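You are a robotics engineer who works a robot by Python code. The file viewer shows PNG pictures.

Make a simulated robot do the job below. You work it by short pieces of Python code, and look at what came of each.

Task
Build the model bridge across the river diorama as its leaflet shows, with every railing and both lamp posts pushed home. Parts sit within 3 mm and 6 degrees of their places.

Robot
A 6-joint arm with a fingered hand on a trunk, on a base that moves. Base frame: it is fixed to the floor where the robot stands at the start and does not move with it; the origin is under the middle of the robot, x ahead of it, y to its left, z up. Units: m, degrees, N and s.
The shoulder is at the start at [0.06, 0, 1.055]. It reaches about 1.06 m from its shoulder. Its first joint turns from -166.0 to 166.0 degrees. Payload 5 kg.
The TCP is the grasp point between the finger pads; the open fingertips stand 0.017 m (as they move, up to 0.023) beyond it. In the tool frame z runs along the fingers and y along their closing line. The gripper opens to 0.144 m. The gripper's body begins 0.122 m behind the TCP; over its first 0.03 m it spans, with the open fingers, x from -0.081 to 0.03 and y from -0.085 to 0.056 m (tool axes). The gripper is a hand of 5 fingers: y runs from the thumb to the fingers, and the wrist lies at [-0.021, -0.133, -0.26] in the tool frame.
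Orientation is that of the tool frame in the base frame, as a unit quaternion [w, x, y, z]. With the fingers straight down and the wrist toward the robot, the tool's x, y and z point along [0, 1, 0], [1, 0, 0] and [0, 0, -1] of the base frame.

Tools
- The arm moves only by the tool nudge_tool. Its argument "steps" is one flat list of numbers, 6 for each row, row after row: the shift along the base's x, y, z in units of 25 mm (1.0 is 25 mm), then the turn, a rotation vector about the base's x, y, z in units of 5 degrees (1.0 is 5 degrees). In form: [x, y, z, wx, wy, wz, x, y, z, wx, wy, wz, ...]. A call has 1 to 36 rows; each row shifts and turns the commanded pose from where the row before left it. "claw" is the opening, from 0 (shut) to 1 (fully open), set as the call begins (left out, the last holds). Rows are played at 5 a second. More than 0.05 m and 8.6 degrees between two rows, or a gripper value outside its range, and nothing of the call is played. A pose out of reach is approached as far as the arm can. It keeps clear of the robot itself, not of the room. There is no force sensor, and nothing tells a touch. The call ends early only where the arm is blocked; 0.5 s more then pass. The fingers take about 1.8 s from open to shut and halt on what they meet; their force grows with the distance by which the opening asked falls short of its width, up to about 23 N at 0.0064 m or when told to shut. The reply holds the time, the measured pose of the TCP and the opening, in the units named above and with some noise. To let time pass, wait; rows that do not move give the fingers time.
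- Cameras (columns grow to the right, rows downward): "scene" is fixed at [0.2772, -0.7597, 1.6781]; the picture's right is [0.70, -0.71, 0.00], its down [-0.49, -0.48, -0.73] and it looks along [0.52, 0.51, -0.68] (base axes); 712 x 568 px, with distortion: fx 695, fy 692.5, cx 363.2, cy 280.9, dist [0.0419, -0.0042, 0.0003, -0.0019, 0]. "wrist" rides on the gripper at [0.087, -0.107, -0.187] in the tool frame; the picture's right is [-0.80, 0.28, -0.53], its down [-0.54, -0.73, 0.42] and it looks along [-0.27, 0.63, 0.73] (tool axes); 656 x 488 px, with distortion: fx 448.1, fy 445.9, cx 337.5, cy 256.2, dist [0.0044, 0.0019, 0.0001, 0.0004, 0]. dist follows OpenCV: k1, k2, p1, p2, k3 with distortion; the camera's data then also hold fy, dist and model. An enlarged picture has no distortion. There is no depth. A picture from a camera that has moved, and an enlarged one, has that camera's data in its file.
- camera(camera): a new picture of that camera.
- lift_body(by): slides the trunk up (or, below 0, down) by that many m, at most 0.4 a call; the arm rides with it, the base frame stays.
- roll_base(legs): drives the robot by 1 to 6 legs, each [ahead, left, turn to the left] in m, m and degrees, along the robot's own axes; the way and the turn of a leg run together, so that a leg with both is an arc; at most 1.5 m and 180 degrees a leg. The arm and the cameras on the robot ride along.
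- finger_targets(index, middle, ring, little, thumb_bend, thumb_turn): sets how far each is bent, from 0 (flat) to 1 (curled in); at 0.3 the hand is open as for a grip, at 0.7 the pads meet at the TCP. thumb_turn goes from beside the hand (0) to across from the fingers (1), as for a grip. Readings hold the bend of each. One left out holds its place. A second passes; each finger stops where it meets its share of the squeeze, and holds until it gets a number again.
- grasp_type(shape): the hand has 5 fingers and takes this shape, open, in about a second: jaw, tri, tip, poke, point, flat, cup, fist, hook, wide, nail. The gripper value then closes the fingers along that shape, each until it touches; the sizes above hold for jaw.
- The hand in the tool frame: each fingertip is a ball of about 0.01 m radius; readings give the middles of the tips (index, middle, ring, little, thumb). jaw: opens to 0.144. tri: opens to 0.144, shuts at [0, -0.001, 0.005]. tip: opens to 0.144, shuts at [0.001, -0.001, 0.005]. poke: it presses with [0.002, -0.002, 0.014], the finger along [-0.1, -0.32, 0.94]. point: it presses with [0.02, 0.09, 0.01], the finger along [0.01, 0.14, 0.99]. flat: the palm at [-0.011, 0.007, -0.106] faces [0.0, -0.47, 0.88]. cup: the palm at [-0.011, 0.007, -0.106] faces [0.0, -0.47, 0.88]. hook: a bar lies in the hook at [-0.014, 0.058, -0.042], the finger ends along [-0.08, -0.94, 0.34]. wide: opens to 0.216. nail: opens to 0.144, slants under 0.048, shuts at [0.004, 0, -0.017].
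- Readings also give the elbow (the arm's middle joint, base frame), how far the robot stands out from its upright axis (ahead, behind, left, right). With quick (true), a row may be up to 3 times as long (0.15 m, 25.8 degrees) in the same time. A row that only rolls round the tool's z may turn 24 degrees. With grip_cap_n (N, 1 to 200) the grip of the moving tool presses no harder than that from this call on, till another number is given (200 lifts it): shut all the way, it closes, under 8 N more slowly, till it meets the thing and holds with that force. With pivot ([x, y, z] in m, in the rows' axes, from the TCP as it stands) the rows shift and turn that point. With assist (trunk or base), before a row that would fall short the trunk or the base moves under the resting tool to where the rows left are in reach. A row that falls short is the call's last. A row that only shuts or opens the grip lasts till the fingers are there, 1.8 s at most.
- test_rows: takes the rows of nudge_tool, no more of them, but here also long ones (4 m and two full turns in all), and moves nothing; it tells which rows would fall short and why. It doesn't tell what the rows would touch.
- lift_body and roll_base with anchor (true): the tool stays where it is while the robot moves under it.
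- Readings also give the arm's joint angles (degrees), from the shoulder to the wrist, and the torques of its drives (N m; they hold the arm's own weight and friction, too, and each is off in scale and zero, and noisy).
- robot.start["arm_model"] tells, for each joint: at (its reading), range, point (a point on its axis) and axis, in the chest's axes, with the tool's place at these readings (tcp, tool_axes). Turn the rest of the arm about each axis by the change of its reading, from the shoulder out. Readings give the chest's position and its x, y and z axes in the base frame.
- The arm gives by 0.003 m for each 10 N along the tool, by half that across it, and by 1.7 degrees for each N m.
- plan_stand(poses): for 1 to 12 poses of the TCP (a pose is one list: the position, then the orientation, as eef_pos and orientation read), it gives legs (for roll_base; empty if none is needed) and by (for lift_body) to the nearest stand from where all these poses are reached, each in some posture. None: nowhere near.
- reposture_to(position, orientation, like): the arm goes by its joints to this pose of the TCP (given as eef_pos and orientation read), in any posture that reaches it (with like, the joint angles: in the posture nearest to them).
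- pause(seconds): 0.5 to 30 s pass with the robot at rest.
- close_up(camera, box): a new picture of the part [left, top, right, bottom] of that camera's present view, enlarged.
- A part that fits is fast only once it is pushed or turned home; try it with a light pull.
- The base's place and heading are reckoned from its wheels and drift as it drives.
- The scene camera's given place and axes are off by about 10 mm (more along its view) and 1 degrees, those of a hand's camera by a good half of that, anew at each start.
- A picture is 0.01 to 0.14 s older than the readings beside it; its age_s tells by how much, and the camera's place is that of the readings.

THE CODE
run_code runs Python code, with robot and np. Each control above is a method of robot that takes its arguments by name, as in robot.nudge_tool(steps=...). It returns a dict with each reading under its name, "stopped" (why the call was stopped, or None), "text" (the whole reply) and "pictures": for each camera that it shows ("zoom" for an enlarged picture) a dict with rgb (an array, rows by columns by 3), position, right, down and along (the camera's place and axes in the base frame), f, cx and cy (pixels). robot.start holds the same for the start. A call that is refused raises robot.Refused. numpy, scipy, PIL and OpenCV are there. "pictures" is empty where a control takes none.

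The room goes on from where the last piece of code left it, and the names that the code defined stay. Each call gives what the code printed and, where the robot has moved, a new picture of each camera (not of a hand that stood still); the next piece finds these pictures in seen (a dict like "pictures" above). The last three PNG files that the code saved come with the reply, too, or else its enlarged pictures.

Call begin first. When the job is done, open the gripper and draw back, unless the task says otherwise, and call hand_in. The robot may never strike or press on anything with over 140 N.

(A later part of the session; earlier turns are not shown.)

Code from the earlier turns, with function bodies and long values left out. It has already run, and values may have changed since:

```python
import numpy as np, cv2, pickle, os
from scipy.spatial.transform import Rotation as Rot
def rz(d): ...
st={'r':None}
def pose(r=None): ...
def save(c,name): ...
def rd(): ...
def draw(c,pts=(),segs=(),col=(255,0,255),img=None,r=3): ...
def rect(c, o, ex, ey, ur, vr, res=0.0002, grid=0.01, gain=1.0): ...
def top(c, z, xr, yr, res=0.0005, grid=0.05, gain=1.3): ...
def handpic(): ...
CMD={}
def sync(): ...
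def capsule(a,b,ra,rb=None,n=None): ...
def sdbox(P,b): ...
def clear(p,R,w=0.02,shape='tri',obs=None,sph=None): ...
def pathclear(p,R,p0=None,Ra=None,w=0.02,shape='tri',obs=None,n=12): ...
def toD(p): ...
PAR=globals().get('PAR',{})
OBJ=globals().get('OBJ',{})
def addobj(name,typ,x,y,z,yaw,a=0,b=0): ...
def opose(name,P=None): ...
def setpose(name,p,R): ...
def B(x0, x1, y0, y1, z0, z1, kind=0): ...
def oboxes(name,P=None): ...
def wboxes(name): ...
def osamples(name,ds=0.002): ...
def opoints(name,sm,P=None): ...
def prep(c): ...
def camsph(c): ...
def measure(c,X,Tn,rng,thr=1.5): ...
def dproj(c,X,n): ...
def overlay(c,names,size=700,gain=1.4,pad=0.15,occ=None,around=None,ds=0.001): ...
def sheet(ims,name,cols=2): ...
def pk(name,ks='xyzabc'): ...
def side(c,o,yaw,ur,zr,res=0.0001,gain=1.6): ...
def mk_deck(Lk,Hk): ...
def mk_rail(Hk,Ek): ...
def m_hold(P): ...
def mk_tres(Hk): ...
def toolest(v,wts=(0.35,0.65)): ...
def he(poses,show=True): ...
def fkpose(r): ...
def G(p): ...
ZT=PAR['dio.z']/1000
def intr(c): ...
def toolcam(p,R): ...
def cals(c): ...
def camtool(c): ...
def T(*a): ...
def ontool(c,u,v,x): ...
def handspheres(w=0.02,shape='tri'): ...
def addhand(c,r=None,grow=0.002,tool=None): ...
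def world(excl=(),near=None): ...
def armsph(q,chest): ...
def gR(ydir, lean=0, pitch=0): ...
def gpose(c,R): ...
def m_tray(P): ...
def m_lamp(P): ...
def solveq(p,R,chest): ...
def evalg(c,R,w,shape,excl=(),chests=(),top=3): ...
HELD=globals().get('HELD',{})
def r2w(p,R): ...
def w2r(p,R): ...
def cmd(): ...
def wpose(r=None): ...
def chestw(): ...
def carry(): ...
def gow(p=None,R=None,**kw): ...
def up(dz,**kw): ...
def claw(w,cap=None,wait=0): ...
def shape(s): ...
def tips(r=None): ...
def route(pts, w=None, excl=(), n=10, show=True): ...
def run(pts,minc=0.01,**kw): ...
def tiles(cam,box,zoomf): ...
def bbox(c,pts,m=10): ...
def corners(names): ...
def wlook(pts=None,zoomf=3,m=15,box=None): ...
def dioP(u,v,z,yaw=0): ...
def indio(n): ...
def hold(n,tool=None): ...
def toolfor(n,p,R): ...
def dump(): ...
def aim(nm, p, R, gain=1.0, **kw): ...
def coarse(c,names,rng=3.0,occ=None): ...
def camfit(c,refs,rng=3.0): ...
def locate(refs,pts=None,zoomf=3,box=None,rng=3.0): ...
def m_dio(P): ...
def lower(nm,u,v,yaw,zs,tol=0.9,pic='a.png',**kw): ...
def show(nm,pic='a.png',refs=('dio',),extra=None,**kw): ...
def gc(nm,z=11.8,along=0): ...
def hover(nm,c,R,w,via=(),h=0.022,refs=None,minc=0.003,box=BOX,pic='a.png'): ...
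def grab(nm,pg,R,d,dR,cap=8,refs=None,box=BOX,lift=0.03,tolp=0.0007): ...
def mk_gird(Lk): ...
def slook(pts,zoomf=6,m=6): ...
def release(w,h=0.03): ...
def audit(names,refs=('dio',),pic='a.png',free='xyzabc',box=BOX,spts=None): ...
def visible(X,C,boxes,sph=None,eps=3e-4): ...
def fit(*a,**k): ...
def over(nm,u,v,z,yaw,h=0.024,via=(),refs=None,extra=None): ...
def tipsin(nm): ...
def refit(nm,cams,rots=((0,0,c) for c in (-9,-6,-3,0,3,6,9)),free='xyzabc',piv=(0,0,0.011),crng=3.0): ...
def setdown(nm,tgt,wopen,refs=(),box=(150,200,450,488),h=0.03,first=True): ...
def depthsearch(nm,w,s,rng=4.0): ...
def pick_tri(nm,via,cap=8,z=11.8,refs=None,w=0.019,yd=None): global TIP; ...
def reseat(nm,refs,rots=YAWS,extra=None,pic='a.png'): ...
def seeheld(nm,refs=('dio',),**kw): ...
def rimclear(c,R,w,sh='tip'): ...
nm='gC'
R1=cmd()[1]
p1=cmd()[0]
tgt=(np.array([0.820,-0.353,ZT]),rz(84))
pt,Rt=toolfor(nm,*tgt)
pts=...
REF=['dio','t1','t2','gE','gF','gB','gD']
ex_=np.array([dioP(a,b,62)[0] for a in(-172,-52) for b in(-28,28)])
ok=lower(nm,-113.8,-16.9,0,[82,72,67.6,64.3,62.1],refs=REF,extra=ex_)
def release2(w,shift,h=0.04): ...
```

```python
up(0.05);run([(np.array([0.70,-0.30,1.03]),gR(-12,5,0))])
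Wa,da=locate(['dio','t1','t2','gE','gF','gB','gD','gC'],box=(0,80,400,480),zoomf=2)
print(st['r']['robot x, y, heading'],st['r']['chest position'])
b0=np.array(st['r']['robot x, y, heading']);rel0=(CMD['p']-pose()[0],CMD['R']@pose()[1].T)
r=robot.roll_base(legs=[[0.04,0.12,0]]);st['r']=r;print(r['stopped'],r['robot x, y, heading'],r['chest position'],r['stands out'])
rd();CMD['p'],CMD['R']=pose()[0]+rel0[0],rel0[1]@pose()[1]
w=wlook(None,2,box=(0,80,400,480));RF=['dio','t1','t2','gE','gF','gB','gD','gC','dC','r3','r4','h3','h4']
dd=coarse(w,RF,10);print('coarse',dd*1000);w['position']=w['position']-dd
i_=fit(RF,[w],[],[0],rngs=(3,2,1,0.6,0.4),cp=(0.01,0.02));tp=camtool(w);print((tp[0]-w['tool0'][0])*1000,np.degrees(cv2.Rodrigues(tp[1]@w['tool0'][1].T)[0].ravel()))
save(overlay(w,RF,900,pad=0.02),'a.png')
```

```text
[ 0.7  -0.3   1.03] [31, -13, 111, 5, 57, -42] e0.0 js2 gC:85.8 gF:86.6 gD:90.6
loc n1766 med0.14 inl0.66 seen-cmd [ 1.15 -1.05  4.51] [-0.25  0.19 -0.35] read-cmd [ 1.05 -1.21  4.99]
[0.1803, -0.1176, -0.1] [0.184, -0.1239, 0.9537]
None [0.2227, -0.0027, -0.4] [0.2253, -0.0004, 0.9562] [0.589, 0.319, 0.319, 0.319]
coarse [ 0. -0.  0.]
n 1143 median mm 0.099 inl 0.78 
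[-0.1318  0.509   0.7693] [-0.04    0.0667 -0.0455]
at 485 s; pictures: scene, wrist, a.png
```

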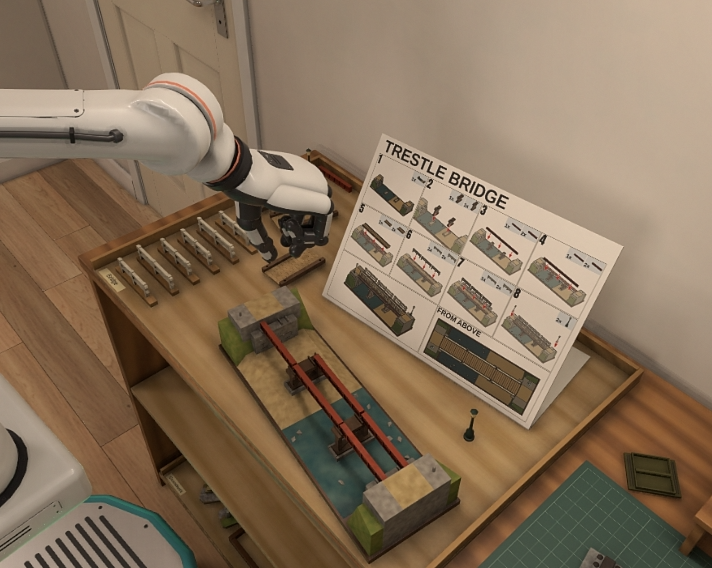

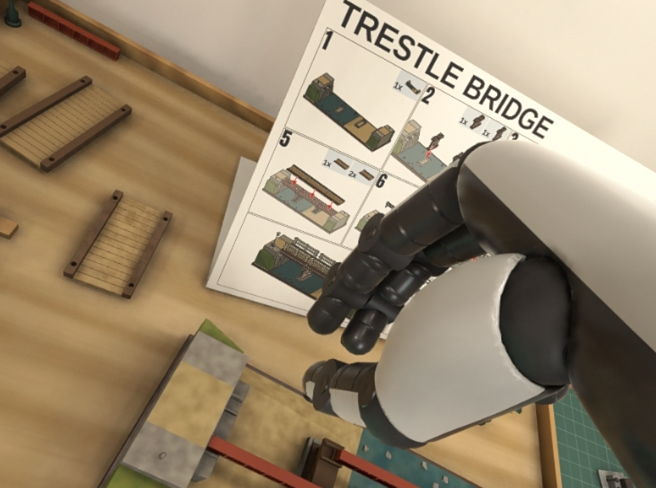

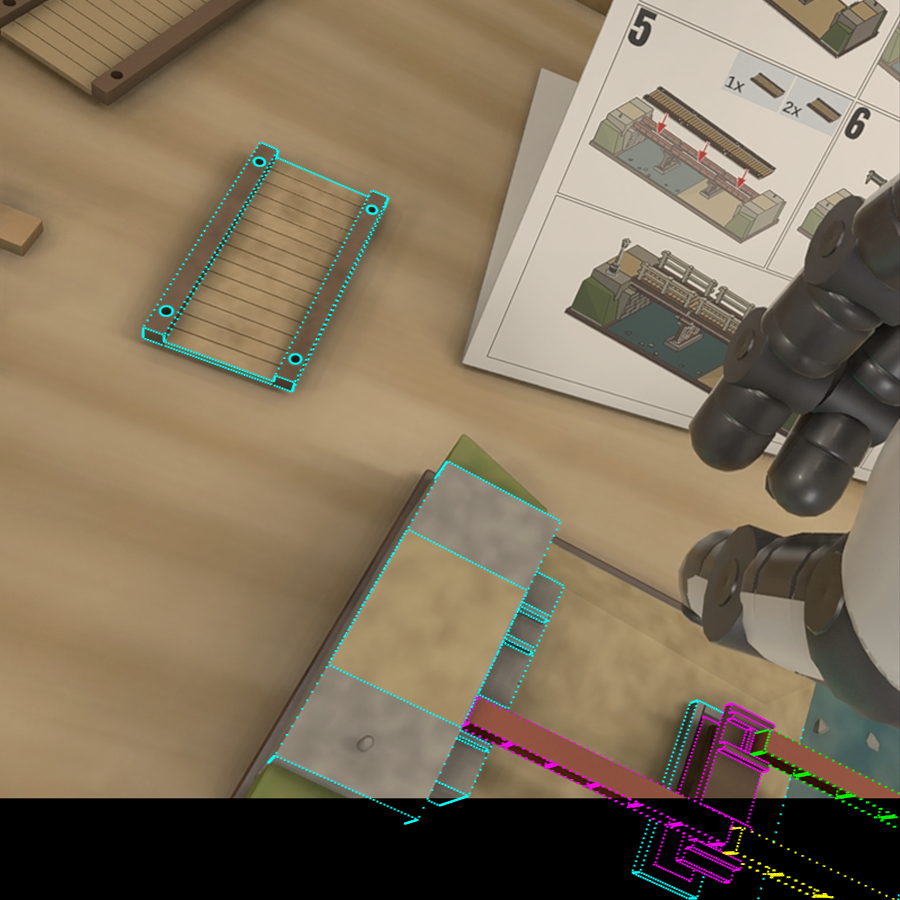

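```python
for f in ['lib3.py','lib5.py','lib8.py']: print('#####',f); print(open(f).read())
import types
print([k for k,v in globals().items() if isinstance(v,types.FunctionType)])
for n in OBJ:
    p,R=opose(n); print(n,OBJ[n],np.round(p*1000,1),np.round(Rot.from_matrix(R).as_euler('xyz',degrees=True),1))
```

```text
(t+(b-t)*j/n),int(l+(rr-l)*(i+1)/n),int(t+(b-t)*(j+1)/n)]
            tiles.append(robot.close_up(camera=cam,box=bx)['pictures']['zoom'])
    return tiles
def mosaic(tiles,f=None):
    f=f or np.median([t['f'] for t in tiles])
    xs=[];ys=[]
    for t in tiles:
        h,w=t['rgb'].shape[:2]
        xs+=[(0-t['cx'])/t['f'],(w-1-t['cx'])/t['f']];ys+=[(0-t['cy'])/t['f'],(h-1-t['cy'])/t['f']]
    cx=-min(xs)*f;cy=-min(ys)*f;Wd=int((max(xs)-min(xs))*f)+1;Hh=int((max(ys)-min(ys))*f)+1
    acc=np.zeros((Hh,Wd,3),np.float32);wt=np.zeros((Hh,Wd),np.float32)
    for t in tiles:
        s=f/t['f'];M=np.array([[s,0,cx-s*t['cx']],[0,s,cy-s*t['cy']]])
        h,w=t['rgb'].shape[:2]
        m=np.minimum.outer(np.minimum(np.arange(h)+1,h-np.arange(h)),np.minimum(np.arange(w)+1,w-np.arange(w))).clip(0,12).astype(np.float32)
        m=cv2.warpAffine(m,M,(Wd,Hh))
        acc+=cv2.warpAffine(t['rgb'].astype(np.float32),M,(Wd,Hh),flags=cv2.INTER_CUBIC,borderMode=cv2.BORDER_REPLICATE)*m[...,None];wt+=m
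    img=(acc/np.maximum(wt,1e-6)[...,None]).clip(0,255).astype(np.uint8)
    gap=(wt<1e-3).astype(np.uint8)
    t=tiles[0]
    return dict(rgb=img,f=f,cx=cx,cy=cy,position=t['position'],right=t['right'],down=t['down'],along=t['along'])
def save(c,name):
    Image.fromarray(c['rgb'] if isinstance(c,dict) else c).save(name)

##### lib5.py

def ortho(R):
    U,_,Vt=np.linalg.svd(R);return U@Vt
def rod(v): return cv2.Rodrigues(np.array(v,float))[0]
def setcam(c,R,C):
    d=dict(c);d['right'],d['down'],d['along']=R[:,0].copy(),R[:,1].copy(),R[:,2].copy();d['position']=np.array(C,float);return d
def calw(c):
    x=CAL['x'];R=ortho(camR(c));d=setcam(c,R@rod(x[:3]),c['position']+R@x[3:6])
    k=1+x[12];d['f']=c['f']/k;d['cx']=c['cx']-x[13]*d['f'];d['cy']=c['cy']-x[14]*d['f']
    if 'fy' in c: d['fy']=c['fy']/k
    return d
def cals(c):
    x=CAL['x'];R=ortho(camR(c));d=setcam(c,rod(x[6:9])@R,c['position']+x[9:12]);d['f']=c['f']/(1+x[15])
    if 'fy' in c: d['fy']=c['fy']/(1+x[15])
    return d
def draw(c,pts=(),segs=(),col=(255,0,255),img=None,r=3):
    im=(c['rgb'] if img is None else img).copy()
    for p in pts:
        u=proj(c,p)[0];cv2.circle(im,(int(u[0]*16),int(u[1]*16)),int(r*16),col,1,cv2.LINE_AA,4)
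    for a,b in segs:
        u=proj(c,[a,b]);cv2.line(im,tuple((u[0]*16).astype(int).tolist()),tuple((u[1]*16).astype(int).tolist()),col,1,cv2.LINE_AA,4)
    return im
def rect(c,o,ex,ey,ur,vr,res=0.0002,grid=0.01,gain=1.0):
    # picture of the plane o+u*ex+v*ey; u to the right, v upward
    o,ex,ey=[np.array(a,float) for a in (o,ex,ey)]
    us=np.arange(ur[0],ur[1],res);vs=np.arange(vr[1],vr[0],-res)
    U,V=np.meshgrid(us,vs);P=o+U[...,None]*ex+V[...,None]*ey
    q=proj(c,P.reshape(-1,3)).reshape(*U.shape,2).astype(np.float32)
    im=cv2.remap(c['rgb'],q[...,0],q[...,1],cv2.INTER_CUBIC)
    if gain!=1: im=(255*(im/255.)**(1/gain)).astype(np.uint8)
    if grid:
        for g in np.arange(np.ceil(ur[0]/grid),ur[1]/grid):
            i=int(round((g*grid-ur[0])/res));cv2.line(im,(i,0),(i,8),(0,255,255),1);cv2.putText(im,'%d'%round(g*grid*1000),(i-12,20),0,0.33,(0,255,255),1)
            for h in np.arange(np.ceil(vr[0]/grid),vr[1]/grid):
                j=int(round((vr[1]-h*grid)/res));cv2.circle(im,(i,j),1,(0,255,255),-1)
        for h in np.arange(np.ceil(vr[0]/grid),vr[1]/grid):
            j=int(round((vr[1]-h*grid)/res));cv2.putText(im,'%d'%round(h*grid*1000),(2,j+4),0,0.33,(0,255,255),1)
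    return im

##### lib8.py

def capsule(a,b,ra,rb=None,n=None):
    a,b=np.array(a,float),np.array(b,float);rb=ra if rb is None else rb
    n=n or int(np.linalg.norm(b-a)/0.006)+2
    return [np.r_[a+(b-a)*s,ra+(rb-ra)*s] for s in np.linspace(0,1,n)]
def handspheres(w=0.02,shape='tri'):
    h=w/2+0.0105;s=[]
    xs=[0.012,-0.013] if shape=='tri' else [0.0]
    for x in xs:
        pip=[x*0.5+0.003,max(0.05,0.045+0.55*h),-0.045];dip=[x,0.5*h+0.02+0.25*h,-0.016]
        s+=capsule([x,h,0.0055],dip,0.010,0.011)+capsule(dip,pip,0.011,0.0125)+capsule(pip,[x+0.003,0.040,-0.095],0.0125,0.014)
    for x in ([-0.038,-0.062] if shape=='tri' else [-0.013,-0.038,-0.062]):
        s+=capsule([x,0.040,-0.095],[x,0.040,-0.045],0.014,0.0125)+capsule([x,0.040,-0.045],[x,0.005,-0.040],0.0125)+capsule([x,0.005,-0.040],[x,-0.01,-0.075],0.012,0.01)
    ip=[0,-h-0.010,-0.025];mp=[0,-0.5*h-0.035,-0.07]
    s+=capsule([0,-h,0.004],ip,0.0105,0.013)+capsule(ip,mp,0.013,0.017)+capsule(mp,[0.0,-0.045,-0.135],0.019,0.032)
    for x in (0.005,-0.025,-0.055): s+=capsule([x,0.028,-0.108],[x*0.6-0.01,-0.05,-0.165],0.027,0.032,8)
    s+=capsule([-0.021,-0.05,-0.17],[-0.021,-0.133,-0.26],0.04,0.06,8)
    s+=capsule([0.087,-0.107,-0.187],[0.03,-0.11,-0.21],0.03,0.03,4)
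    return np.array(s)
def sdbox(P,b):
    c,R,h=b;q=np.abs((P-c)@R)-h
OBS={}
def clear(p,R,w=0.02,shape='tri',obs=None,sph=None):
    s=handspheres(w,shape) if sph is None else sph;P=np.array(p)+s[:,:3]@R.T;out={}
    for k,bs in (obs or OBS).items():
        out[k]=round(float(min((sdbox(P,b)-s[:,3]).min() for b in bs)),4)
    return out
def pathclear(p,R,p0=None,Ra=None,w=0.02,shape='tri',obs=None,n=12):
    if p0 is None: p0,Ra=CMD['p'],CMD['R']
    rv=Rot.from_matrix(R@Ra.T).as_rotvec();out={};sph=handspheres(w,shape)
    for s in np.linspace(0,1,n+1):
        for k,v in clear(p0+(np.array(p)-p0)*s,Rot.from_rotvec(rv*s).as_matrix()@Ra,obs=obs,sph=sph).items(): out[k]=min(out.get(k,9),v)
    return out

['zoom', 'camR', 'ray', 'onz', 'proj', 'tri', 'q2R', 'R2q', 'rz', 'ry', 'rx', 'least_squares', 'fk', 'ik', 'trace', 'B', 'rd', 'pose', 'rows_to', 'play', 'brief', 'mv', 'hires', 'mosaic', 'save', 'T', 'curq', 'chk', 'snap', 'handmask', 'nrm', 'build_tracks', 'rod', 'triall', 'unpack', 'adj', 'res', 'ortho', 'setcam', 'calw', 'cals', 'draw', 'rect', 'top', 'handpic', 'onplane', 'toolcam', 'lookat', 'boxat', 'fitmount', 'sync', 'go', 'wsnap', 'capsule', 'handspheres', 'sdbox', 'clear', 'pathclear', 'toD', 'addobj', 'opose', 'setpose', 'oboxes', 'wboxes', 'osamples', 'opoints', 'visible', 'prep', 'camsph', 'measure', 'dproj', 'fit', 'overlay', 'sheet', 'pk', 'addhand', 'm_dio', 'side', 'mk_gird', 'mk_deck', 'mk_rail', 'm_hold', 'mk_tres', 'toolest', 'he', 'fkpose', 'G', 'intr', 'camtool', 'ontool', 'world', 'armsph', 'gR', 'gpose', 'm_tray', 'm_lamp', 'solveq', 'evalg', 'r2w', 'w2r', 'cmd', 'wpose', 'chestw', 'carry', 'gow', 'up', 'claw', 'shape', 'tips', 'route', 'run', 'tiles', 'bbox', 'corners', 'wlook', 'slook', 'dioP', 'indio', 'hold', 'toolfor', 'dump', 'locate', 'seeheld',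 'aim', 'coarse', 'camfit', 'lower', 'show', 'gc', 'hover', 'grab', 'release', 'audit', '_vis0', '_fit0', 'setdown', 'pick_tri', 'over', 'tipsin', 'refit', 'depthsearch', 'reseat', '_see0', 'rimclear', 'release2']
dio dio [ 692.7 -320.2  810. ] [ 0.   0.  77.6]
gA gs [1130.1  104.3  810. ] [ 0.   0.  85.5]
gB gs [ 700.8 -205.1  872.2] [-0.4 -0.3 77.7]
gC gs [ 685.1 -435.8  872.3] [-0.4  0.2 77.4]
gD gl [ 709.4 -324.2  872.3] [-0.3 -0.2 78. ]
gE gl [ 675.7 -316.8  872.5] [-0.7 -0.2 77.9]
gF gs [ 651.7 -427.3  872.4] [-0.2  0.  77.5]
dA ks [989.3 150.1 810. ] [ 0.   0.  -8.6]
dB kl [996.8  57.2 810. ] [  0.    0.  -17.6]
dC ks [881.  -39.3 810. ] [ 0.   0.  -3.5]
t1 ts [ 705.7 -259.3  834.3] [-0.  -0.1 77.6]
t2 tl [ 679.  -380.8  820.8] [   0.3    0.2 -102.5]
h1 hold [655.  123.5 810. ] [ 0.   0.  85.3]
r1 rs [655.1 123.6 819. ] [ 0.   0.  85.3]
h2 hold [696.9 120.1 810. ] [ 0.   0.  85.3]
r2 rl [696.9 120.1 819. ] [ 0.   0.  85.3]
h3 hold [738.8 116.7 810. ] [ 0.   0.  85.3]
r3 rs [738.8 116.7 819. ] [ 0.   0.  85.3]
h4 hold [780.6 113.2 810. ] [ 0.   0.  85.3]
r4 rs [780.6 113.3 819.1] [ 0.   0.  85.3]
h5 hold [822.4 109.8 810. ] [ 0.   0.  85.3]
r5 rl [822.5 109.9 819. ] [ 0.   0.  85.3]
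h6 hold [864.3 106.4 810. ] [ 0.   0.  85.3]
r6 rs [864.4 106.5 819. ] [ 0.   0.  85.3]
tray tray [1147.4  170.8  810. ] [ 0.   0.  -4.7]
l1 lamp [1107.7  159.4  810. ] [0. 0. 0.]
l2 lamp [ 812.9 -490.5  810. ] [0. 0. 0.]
at 485 s; pictures: none, as the robot has not moved
```

```python
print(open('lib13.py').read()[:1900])
rd();print(st['r']['text'])
print({k:round(v,2) for k,v in PAR.items() if '.' not in k})
S2=robot.camera(camera='scene')['pictures']['scene'];save(S2,'a.png')
s=slook(corners(['gA','dA','dB','dC','l1','r1','r6']),zoomf=4);print(s['rgb'].shape)
save(top(s,0.815,(0.6,1.2),(-0.15,0.25),res=0.0006),'b.png')
save(cv2.resize(s['rgb'],None,fx=1400/s['rgb'].shape[1],fy=1400/s['rgb'].shape[1]),'c.png')
```

```text
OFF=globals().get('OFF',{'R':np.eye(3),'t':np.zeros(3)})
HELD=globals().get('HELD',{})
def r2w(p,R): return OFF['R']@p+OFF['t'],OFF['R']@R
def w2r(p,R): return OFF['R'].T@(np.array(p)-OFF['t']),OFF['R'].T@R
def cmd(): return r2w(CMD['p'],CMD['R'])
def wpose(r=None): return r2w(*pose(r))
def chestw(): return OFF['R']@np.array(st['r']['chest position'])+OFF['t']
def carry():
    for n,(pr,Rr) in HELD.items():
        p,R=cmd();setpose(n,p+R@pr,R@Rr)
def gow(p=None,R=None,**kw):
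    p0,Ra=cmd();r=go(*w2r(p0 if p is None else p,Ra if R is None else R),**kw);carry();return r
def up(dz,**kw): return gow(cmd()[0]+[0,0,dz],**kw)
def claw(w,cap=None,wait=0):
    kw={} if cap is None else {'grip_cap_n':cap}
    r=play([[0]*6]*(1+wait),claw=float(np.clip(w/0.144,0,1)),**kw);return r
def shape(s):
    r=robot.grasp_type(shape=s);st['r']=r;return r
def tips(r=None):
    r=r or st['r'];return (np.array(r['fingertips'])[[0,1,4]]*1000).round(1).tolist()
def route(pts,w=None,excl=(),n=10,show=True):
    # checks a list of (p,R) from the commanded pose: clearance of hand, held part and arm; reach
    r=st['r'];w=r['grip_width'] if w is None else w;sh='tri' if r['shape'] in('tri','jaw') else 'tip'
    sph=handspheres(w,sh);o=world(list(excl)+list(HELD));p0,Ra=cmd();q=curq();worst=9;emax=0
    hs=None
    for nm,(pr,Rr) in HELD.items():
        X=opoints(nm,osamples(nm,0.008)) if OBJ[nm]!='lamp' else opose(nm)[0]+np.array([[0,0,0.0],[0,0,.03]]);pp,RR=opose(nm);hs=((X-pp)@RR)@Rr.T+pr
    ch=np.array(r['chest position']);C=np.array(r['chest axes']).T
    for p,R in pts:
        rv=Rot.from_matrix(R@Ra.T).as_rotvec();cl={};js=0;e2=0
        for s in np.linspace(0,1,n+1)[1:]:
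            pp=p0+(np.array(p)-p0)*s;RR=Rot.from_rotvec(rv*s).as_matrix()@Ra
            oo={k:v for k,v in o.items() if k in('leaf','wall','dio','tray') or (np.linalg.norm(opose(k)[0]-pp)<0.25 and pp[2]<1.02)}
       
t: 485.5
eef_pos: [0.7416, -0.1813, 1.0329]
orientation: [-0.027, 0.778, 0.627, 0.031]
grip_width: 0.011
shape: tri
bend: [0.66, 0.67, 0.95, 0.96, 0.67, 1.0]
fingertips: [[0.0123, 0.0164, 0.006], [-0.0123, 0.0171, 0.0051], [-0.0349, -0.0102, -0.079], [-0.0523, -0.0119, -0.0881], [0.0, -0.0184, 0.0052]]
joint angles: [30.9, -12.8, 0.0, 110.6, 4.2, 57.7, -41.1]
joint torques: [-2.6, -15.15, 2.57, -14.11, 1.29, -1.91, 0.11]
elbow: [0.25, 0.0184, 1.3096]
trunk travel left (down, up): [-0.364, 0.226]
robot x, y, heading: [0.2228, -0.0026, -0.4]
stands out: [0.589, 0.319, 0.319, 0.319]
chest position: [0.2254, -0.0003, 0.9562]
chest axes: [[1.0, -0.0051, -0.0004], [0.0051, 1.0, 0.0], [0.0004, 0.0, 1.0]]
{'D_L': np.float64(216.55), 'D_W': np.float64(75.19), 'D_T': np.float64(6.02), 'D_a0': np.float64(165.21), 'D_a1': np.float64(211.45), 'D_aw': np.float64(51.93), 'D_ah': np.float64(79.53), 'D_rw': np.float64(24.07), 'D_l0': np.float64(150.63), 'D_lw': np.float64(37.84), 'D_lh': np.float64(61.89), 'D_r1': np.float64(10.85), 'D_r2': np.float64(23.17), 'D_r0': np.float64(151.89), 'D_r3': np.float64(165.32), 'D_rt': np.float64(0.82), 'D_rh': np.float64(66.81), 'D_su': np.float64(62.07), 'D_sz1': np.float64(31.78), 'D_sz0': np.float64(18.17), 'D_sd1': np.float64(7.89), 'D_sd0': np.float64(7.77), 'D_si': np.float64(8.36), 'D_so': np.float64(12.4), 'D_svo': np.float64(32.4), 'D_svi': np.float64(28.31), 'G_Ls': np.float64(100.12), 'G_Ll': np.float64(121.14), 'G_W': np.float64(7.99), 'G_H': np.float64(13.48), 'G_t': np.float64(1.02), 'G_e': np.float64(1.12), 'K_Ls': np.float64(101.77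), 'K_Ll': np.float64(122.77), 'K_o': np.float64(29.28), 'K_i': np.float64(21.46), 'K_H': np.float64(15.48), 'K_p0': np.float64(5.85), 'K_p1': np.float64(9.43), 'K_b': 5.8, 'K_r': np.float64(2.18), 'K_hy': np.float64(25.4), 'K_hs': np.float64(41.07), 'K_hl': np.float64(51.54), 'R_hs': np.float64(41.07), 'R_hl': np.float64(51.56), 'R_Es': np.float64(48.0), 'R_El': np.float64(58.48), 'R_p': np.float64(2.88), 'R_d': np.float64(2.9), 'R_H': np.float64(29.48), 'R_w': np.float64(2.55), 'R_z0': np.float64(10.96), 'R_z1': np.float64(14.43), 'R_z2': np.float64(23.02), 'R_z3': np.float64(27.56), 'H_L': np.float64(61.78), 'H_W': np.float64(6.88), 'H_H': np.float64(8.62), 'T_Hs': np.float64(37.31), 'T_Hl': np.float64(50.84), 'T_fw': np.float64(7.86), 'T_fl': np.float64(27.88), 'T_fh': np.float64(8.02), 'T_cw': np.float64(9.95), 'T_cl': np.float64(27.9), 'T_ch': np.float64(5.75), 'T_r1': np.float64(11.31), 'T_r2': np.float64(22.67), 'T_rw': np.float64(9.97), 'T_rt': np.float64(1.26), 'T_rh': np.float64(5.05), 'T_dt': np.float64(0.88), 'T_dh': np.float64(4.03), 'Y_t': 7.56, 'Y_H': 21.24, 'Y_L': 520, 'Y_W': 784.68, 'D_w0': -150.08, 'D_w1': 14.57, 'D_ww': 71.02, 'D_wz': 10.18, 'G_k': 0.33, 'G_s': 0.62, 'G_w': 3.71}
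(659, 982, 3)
at 485 s; pictures: scene, wrist, a.png, b.png, c.png
```

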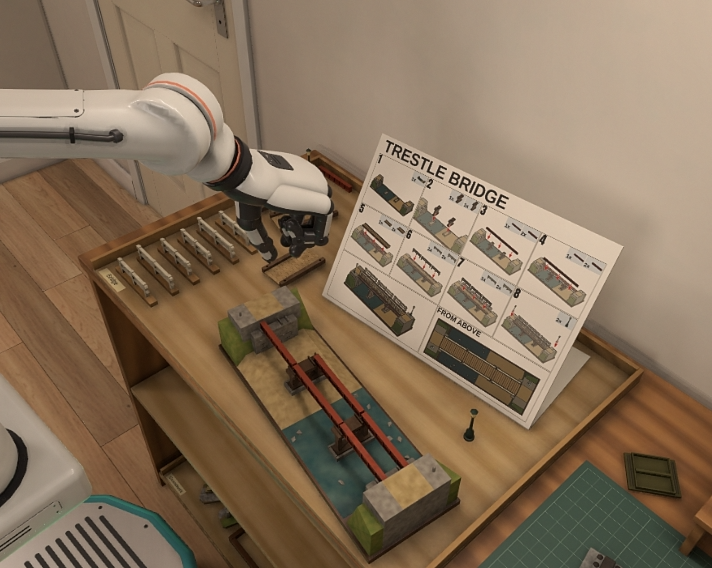

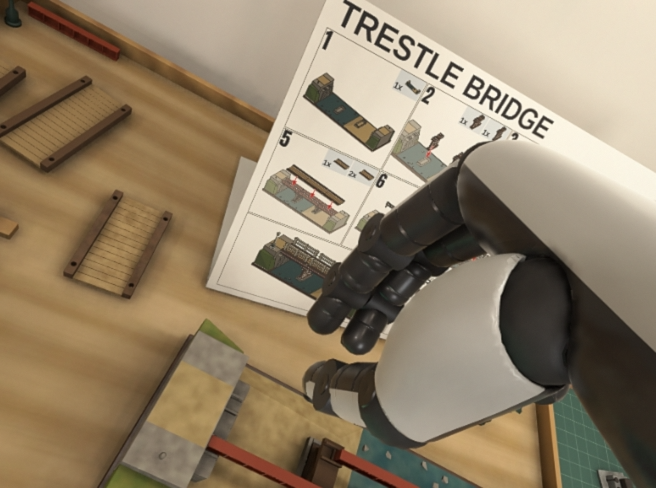

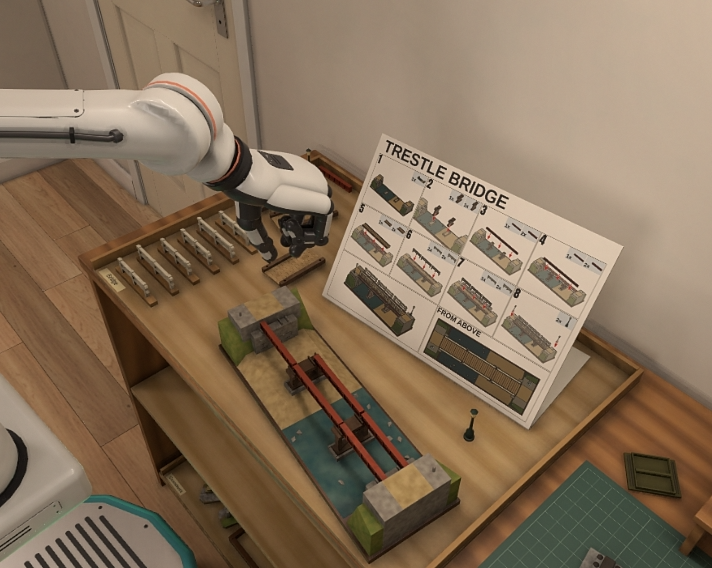

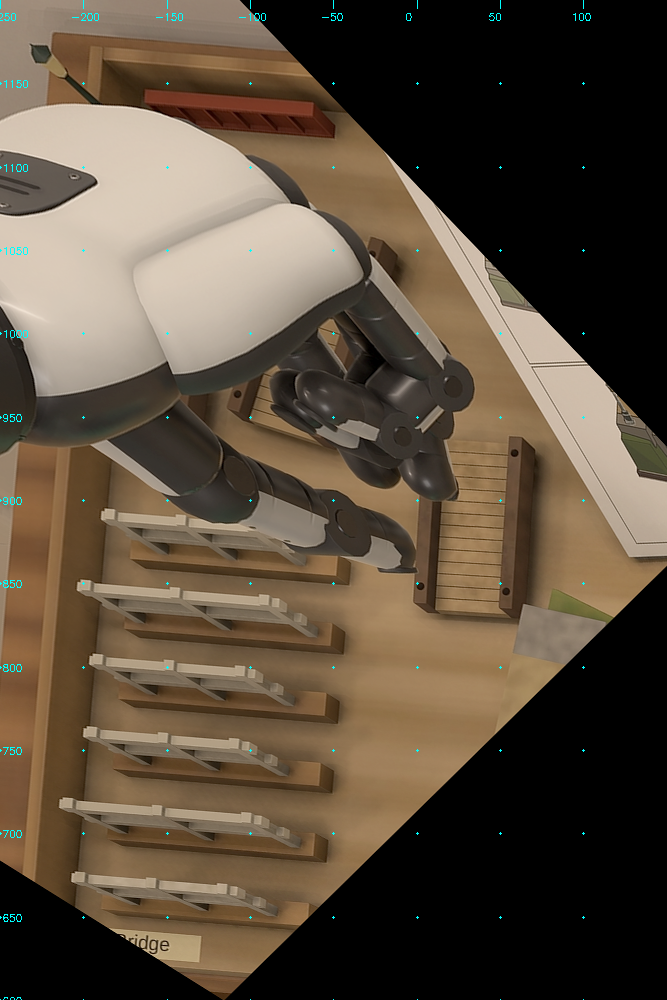

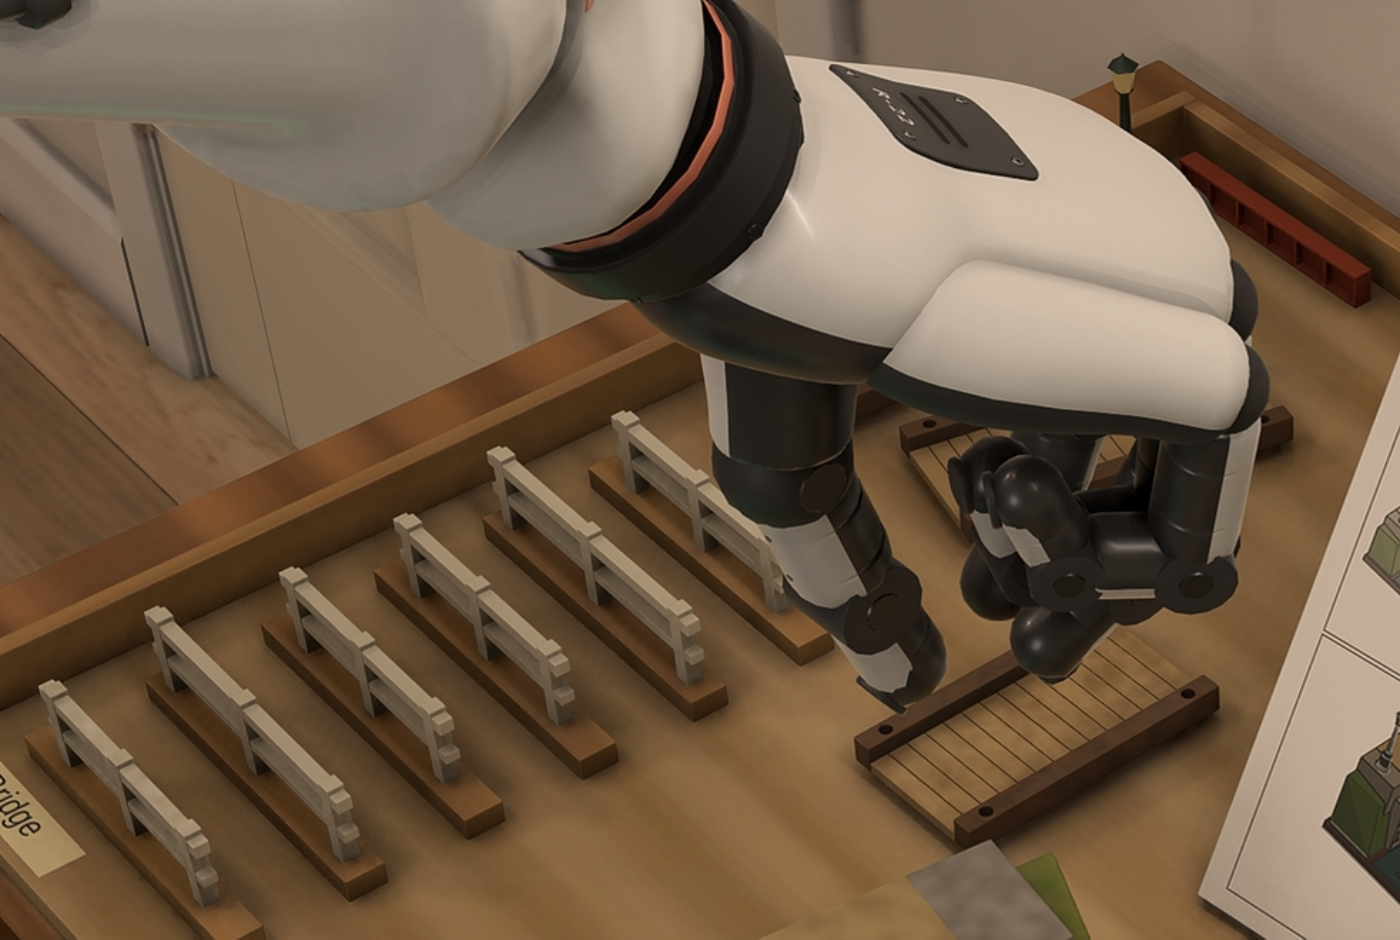

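```python
CH=[tuple(st['r']['chest position'])]
run([(np.array([0.78,-0.02,1.0]),gR(0,0,0))],0.01)
r=shape('point');print(r['bend'],r['fingertips'])
r=robot.finger_targets(index=0.1);st['r']=r;rd();print(st['r']['bend'],st['r']['fingertips'],st['r']['shape'],st['r']['grip_width'])
p,R=wpose();ft=p+np.array(st['r']['fingertips'])@R.T
s=slook(np.vstack([ft+0.03,ft-0.03,p+[0,0,0.15]]),zoomf=4)
im=draw(s,ft,r=4);save(cv2.resize(im,None,fx=1.5,fy=1.5),'a.png')
```

```text
[ 0.78 -0.02  1.  ] [6, -14, 116, -6, 48, -22] e0.0 js3 dio:108.2 gB:123.6 r5:150.5
[0.26, 0.99, 0.97, 0.97, 1.0, 0.64] [[0.0196, 0.0931, -0.0018], [-0.0135, -0.0099, -0.0794], [-0.0351, -0.0155, -0.0816], [-0.0541, -0.0149, -0.0877], [0.0264, 0.0465, -0.0377]]
[0.13, 1.0, 1.0, 1.0, 0.99, 0.87] [[0.0127, 0.1171, -0.0147], [-0.0132, -0.01, -0.0818], [-0.035, -0.0144, -0.0895], [-0.0537, -0.0142, -0.0947], [0.027, 0.0439, -0.0379]] fingers 0.0624
at 491 s; pictures: scene, wrist, a.png
```

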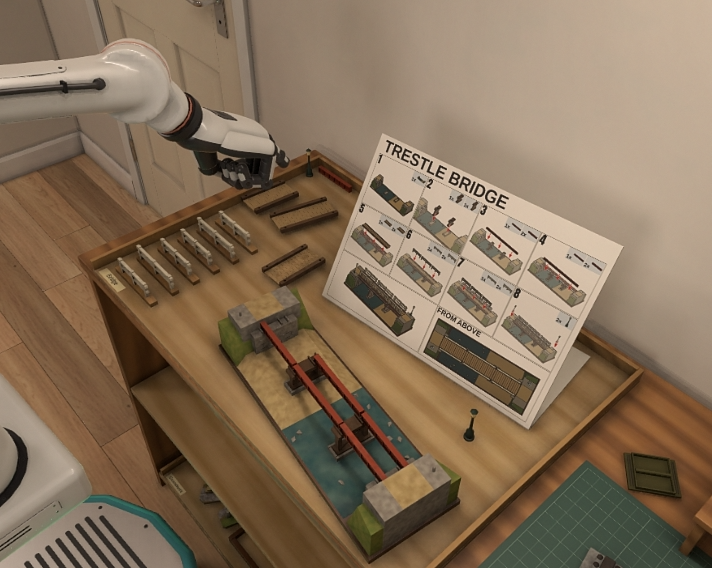

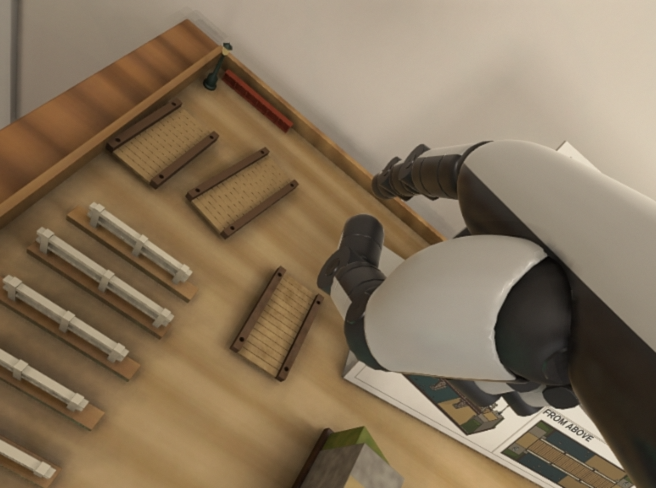

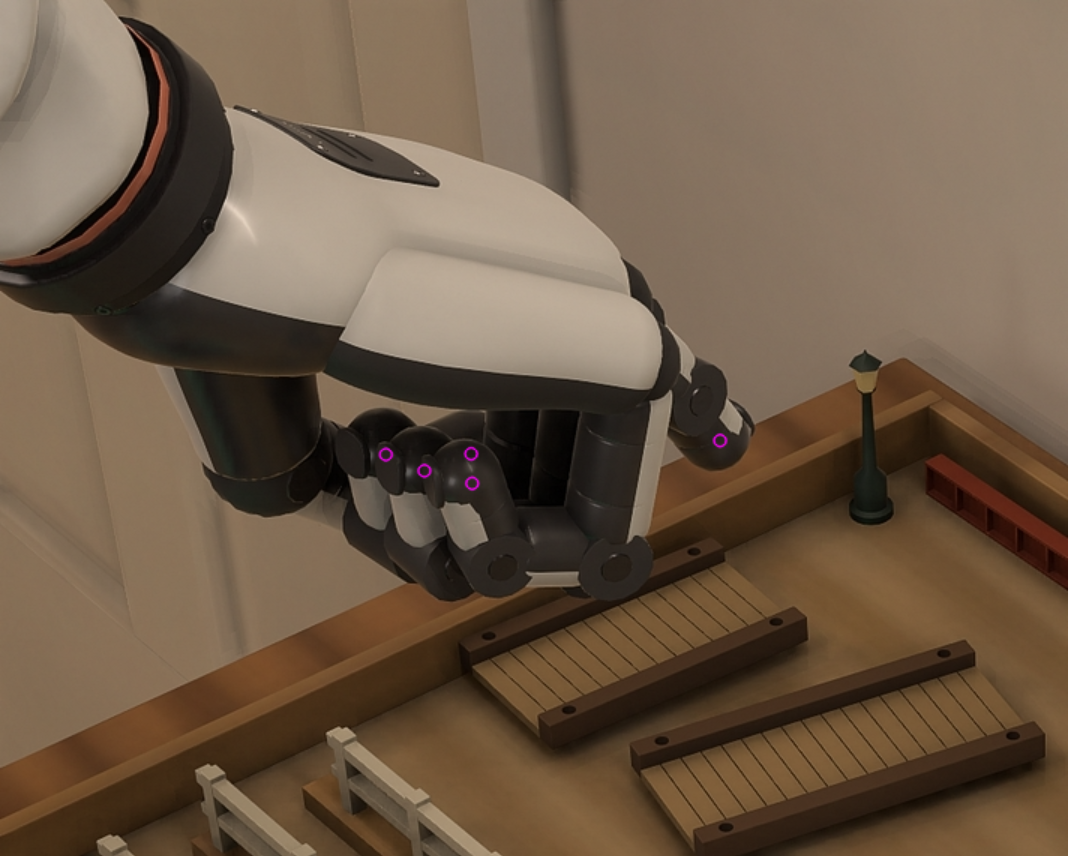

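```python
for ln in (30,-30):
    R=gR(-35,ln,0);print(ln,R[:,0].round(2),evalg(np.array([0.72,-0.05,1.08]),R,0.06,'tip',chests=CH))
```

```text
30 [0.5  0.71 0.5 ] dio:184.6 gB:203.2 leaf:223.4 | [22, -32, 124, 7, 53, 0] e0 arm414
-30 [ 0.5   0.71 -0.5 ] dio:184.5 gB:204.0 leaf:214.3 | [-17, -7, 101, -78, 101, 15] e0 arm367
at 491 s; pictures: none, as the robot has not moved
```

```python
R=gR(-35,-25,0)
run([(np.array([0.72,-0.05,1.08]),R)],0.03)
def profile(name='a.png',yr=(-0.09,0.17),zr=(-0.03,0.15),res=0.0002,x=0.012):
    rd();p,R=wpose();ft=p+np.array(st['r']['fingertips'])@R.T
    pts=np.array([p+R@[x,a,-b] for a in yr for b in zr]);s=slook(pts,zoomf=6)
    s2=dict(s);s2['rgb']=draw(s,ft,r=3)
    im=rect(s2,p+R@[x,0,0],R[:,1],-R[:,2],yr,zr,res,0.01,1.8);save(im,name);print(st['r']['bend'],st['r']['fingertips']);return s
s=profile()
```

```text
[ 0.72 -0.05  1.08] [-15, -10, 103, -72, 96, 18] e0.0 js9 dio:135.3 leaf:158.1 r5:163.6
MISS [ 0.0024 -0.0009  0.0055] 0.43 None
[0.12, 1.0, 1.0, 1.0, 0.99, 0.87] [[0.0129, 0.1163, -0.0147], [-0.0132, -0.01, -0.0818], [-0.035, -0.0144, -0.0895], [-0.0537, -0.0142, -0.0947], [0.027, 0.0439, -0.0379]]
at 494 s; pictures: scene, wrist, a.png
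```

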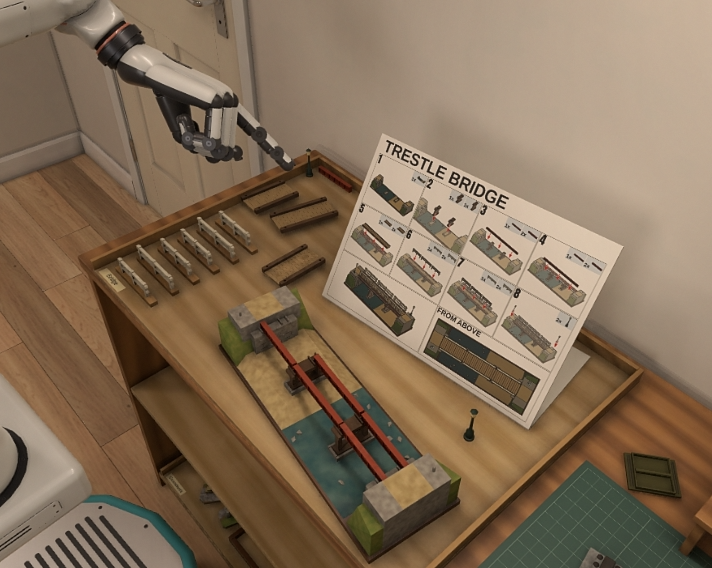

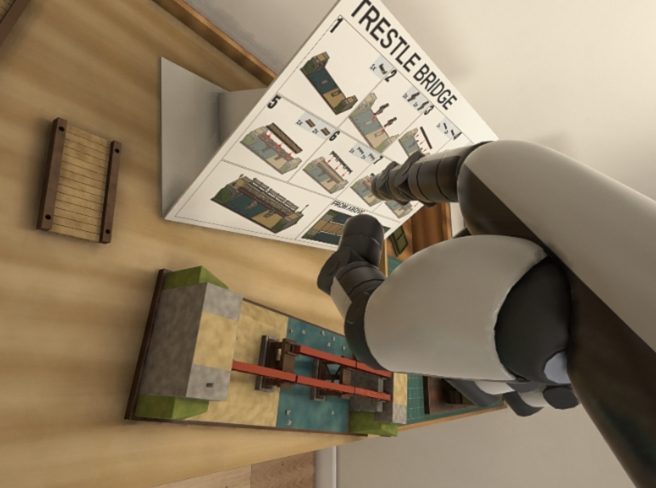

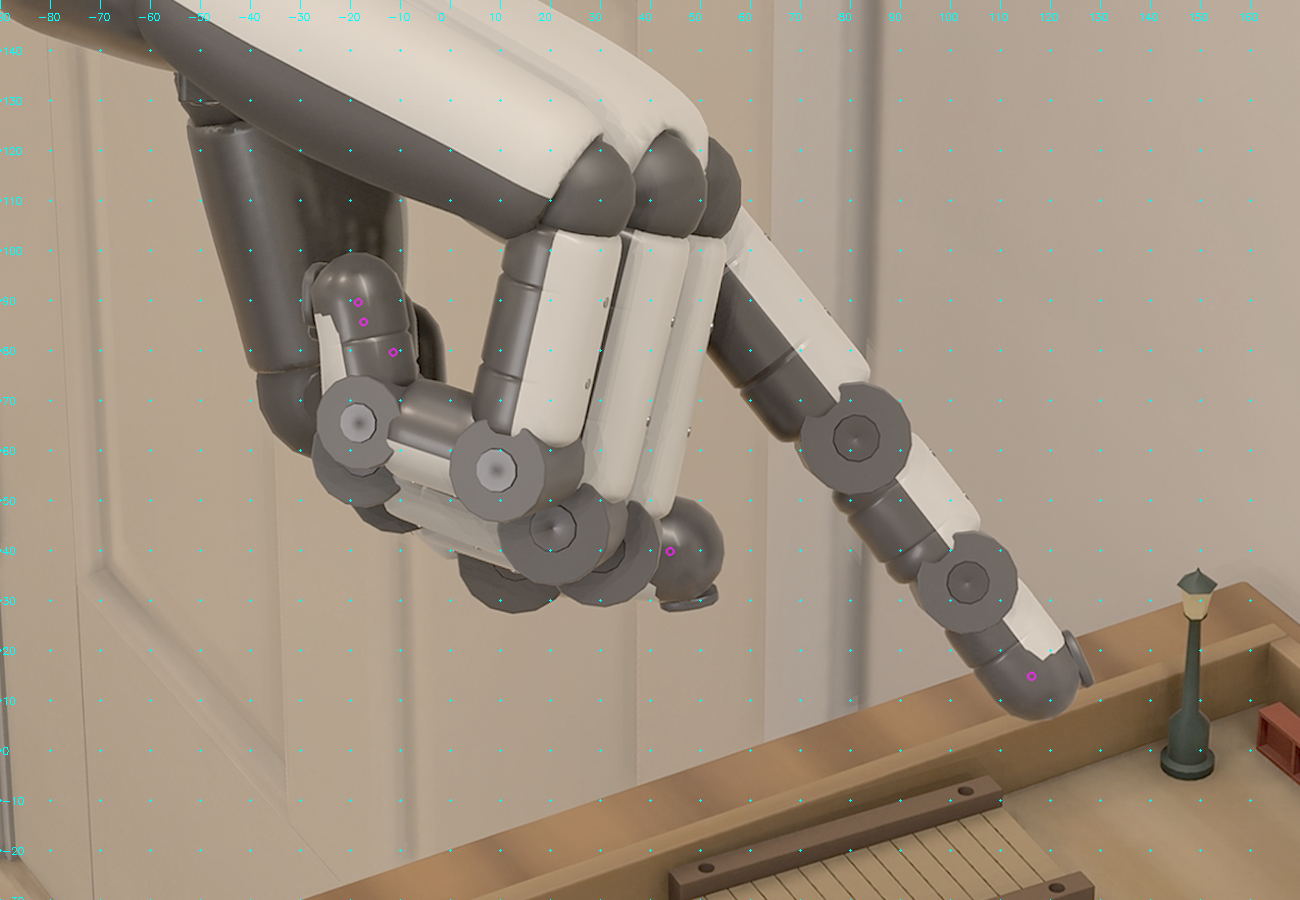

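```python
_hs0=handspheres
def pointspheres():
    s=capsule([.011,.043,-.112],[.012,.081,-.062],.014,.012)+capsule([.012,.081,-.062],[.0125,.1035,-.0335],.012,.011)+capsule([.0125,.1035,-.0335],[.013,.1165,-.015],.011,.0093)+[np.array([.013,.1268,-.0135,.0015])]
    for x in(-0.013,-0.038,-0.063): s+=capsule([x,.042,-.11],[x,.03,-.042],.015,.013)+capsule([x,.03,-.042],[x,0,-.044],.013)+capsule([x,0,-.044],[x*.9,-.012,-.085],.012,.01)
    s+=capsule([.002,-.03,-.12],[.012,-.02,-.07],.028,.019)+capsule([.012,-.02,-.07],[.025,.013,-.04],.019,.013)+capsule([.025,.013,-.04],[.027,.044,-.039],.013,.012)
    for x in (0.005,-0.025,-0.055): s+=capsule([x,0.028,-0.108],[x*0.6-0.01,-0.05,-0.165],0.027,0.032,8)
    s+=capsule([-0.021,-0.05,-0.17],[-0.021,-0.133,-0.26],0.04,0.058,8)+capsule([0.087,-0.107,-0.187],[0.03,-0.11,-0.21],0.03,0.03,4)
    return np.array(s)
POINT=[True]
def handspheres(w=0.02,shape='tri'): return pointspheres() if POINT[0] else _hs0(w,shape)
FT=np.array([0.013,0.1165,-0.0148])
Rp=gR(-20,0,0)
def fpose(c,R=None): return np.array(c)-(Rp if R is None else R)@FT
pA,RA=opose('gA');print(RA.round(2))
c0=pA+RA@np.array([-0.005,0.0008,0.0135+0.0092]);print(c0)
cE=np.array([1.088,-0.040,c0[2]])
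route([(np.array([0.80,0.0,1.0]),Rp),(fpose(c0)+[0,0,0.08],Rp),(fpose(c0)+[0,0,0.015],Rp),(fpose(c0),Rp),(fpose(cE),Rp)],excl=['gA'])
run([(np.array([0.80,0.0,1.0]),Rp),(fpose(c0)+[0,0,0.08],Rp),(fpose(c0)+[0,0,0.015],Rp)],0.004)
PB=(130,40,440,300)
W,d=locate(['gA','tray','dA','dB'],box=PB,zoomf=3)
s=slook(np.vstack([corners(['gA']),c0+[0,0,0.04]]))
def ballimg(c,names,pts,size=800,tool=None):
    p,R=tool or camtool(W);b=p+R@np.array(st['r']['fingertips'][0]);c2=dict(c);r=0.0092*c['f']/((b-c['position'])@c['along']);c2['rgb']=draw(c,[b],r=r);return overlay(c2,names,size,around=pts,pad=0.15)
pts=np.vstack([corners(['gA']),c0+[0,0,0.04]])
sheet([ballimg(W,['gA','tray'],pts),ballimg(s,['gA','tray'],pts)],'a.png');print(st['r']['fingertips'][0])
```

```text
[[ 0.08 -1.    0.  ]
 [ 1.    0.08  0.  ]
 [ 0.    0.    1.  ]]
[1.1289 0.0993 0.8327]
[0.8 0.  1. ] [-4, -10, 113, -34, 52, 20] e0.0 js5 leaf:101.6 dio:150.2 dC:180.4
[1.015 0.127 0.898] [-15, 31, 76, -42, 53, 36] e0.0 js5 l1:57.3 wall:58.4 tray:73.3
[1.015 0.127 0.833] [-15, 34, 81, -45, 45, 44] e0.0 js1 tray:11.6 l1:28.3 dB:36.5
[1.015 0.127 0.818] [-15, 35, 82, -45, 43, 46] e0.0 js0 tray:1.2 dB:21.6 dA:22.5
[ 0.974 -0.012  0.818] [-2, 25, 96, -37, 31, 36] e0.0 js2 tray:4.1 dA:19.4 dB:19.4
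[0.8 0.  1. ] [-4, -10, 113, -34, 52, 20] e0.0 js5 leaf:101.6 dio:150.2 dC:180.4
[1.015 0.127 0.898] [-15, 31, 76, -42, 53, 36] e0.0 js5 l1:57.3 wall:58.4 tray:73.3
[1.015 0.127 0.833] [-15, 34, 81, -45, 45, 44] e0.0 js1 tray:11.6 gA:15.1 l1:28.3
MISS [ 0.0038 -0.0024  0.0066] 0.67 None
MISS [ 0.0024 -0.0001  0.0069] 0.71 None
MISS [ 0.0025 -0.0025  0.0057] 0.67 None
loc n212 med0.06 inl0.90 seen-cmd [ 2.39 -1.08  6.11] [-0.38  0.16 -0.51] read-cmd [ 2.83 -1.91  6.82]
[0.0128, 0.1171, -0.0156]
at 500 s; pictures: scene, wrist, a.png
```

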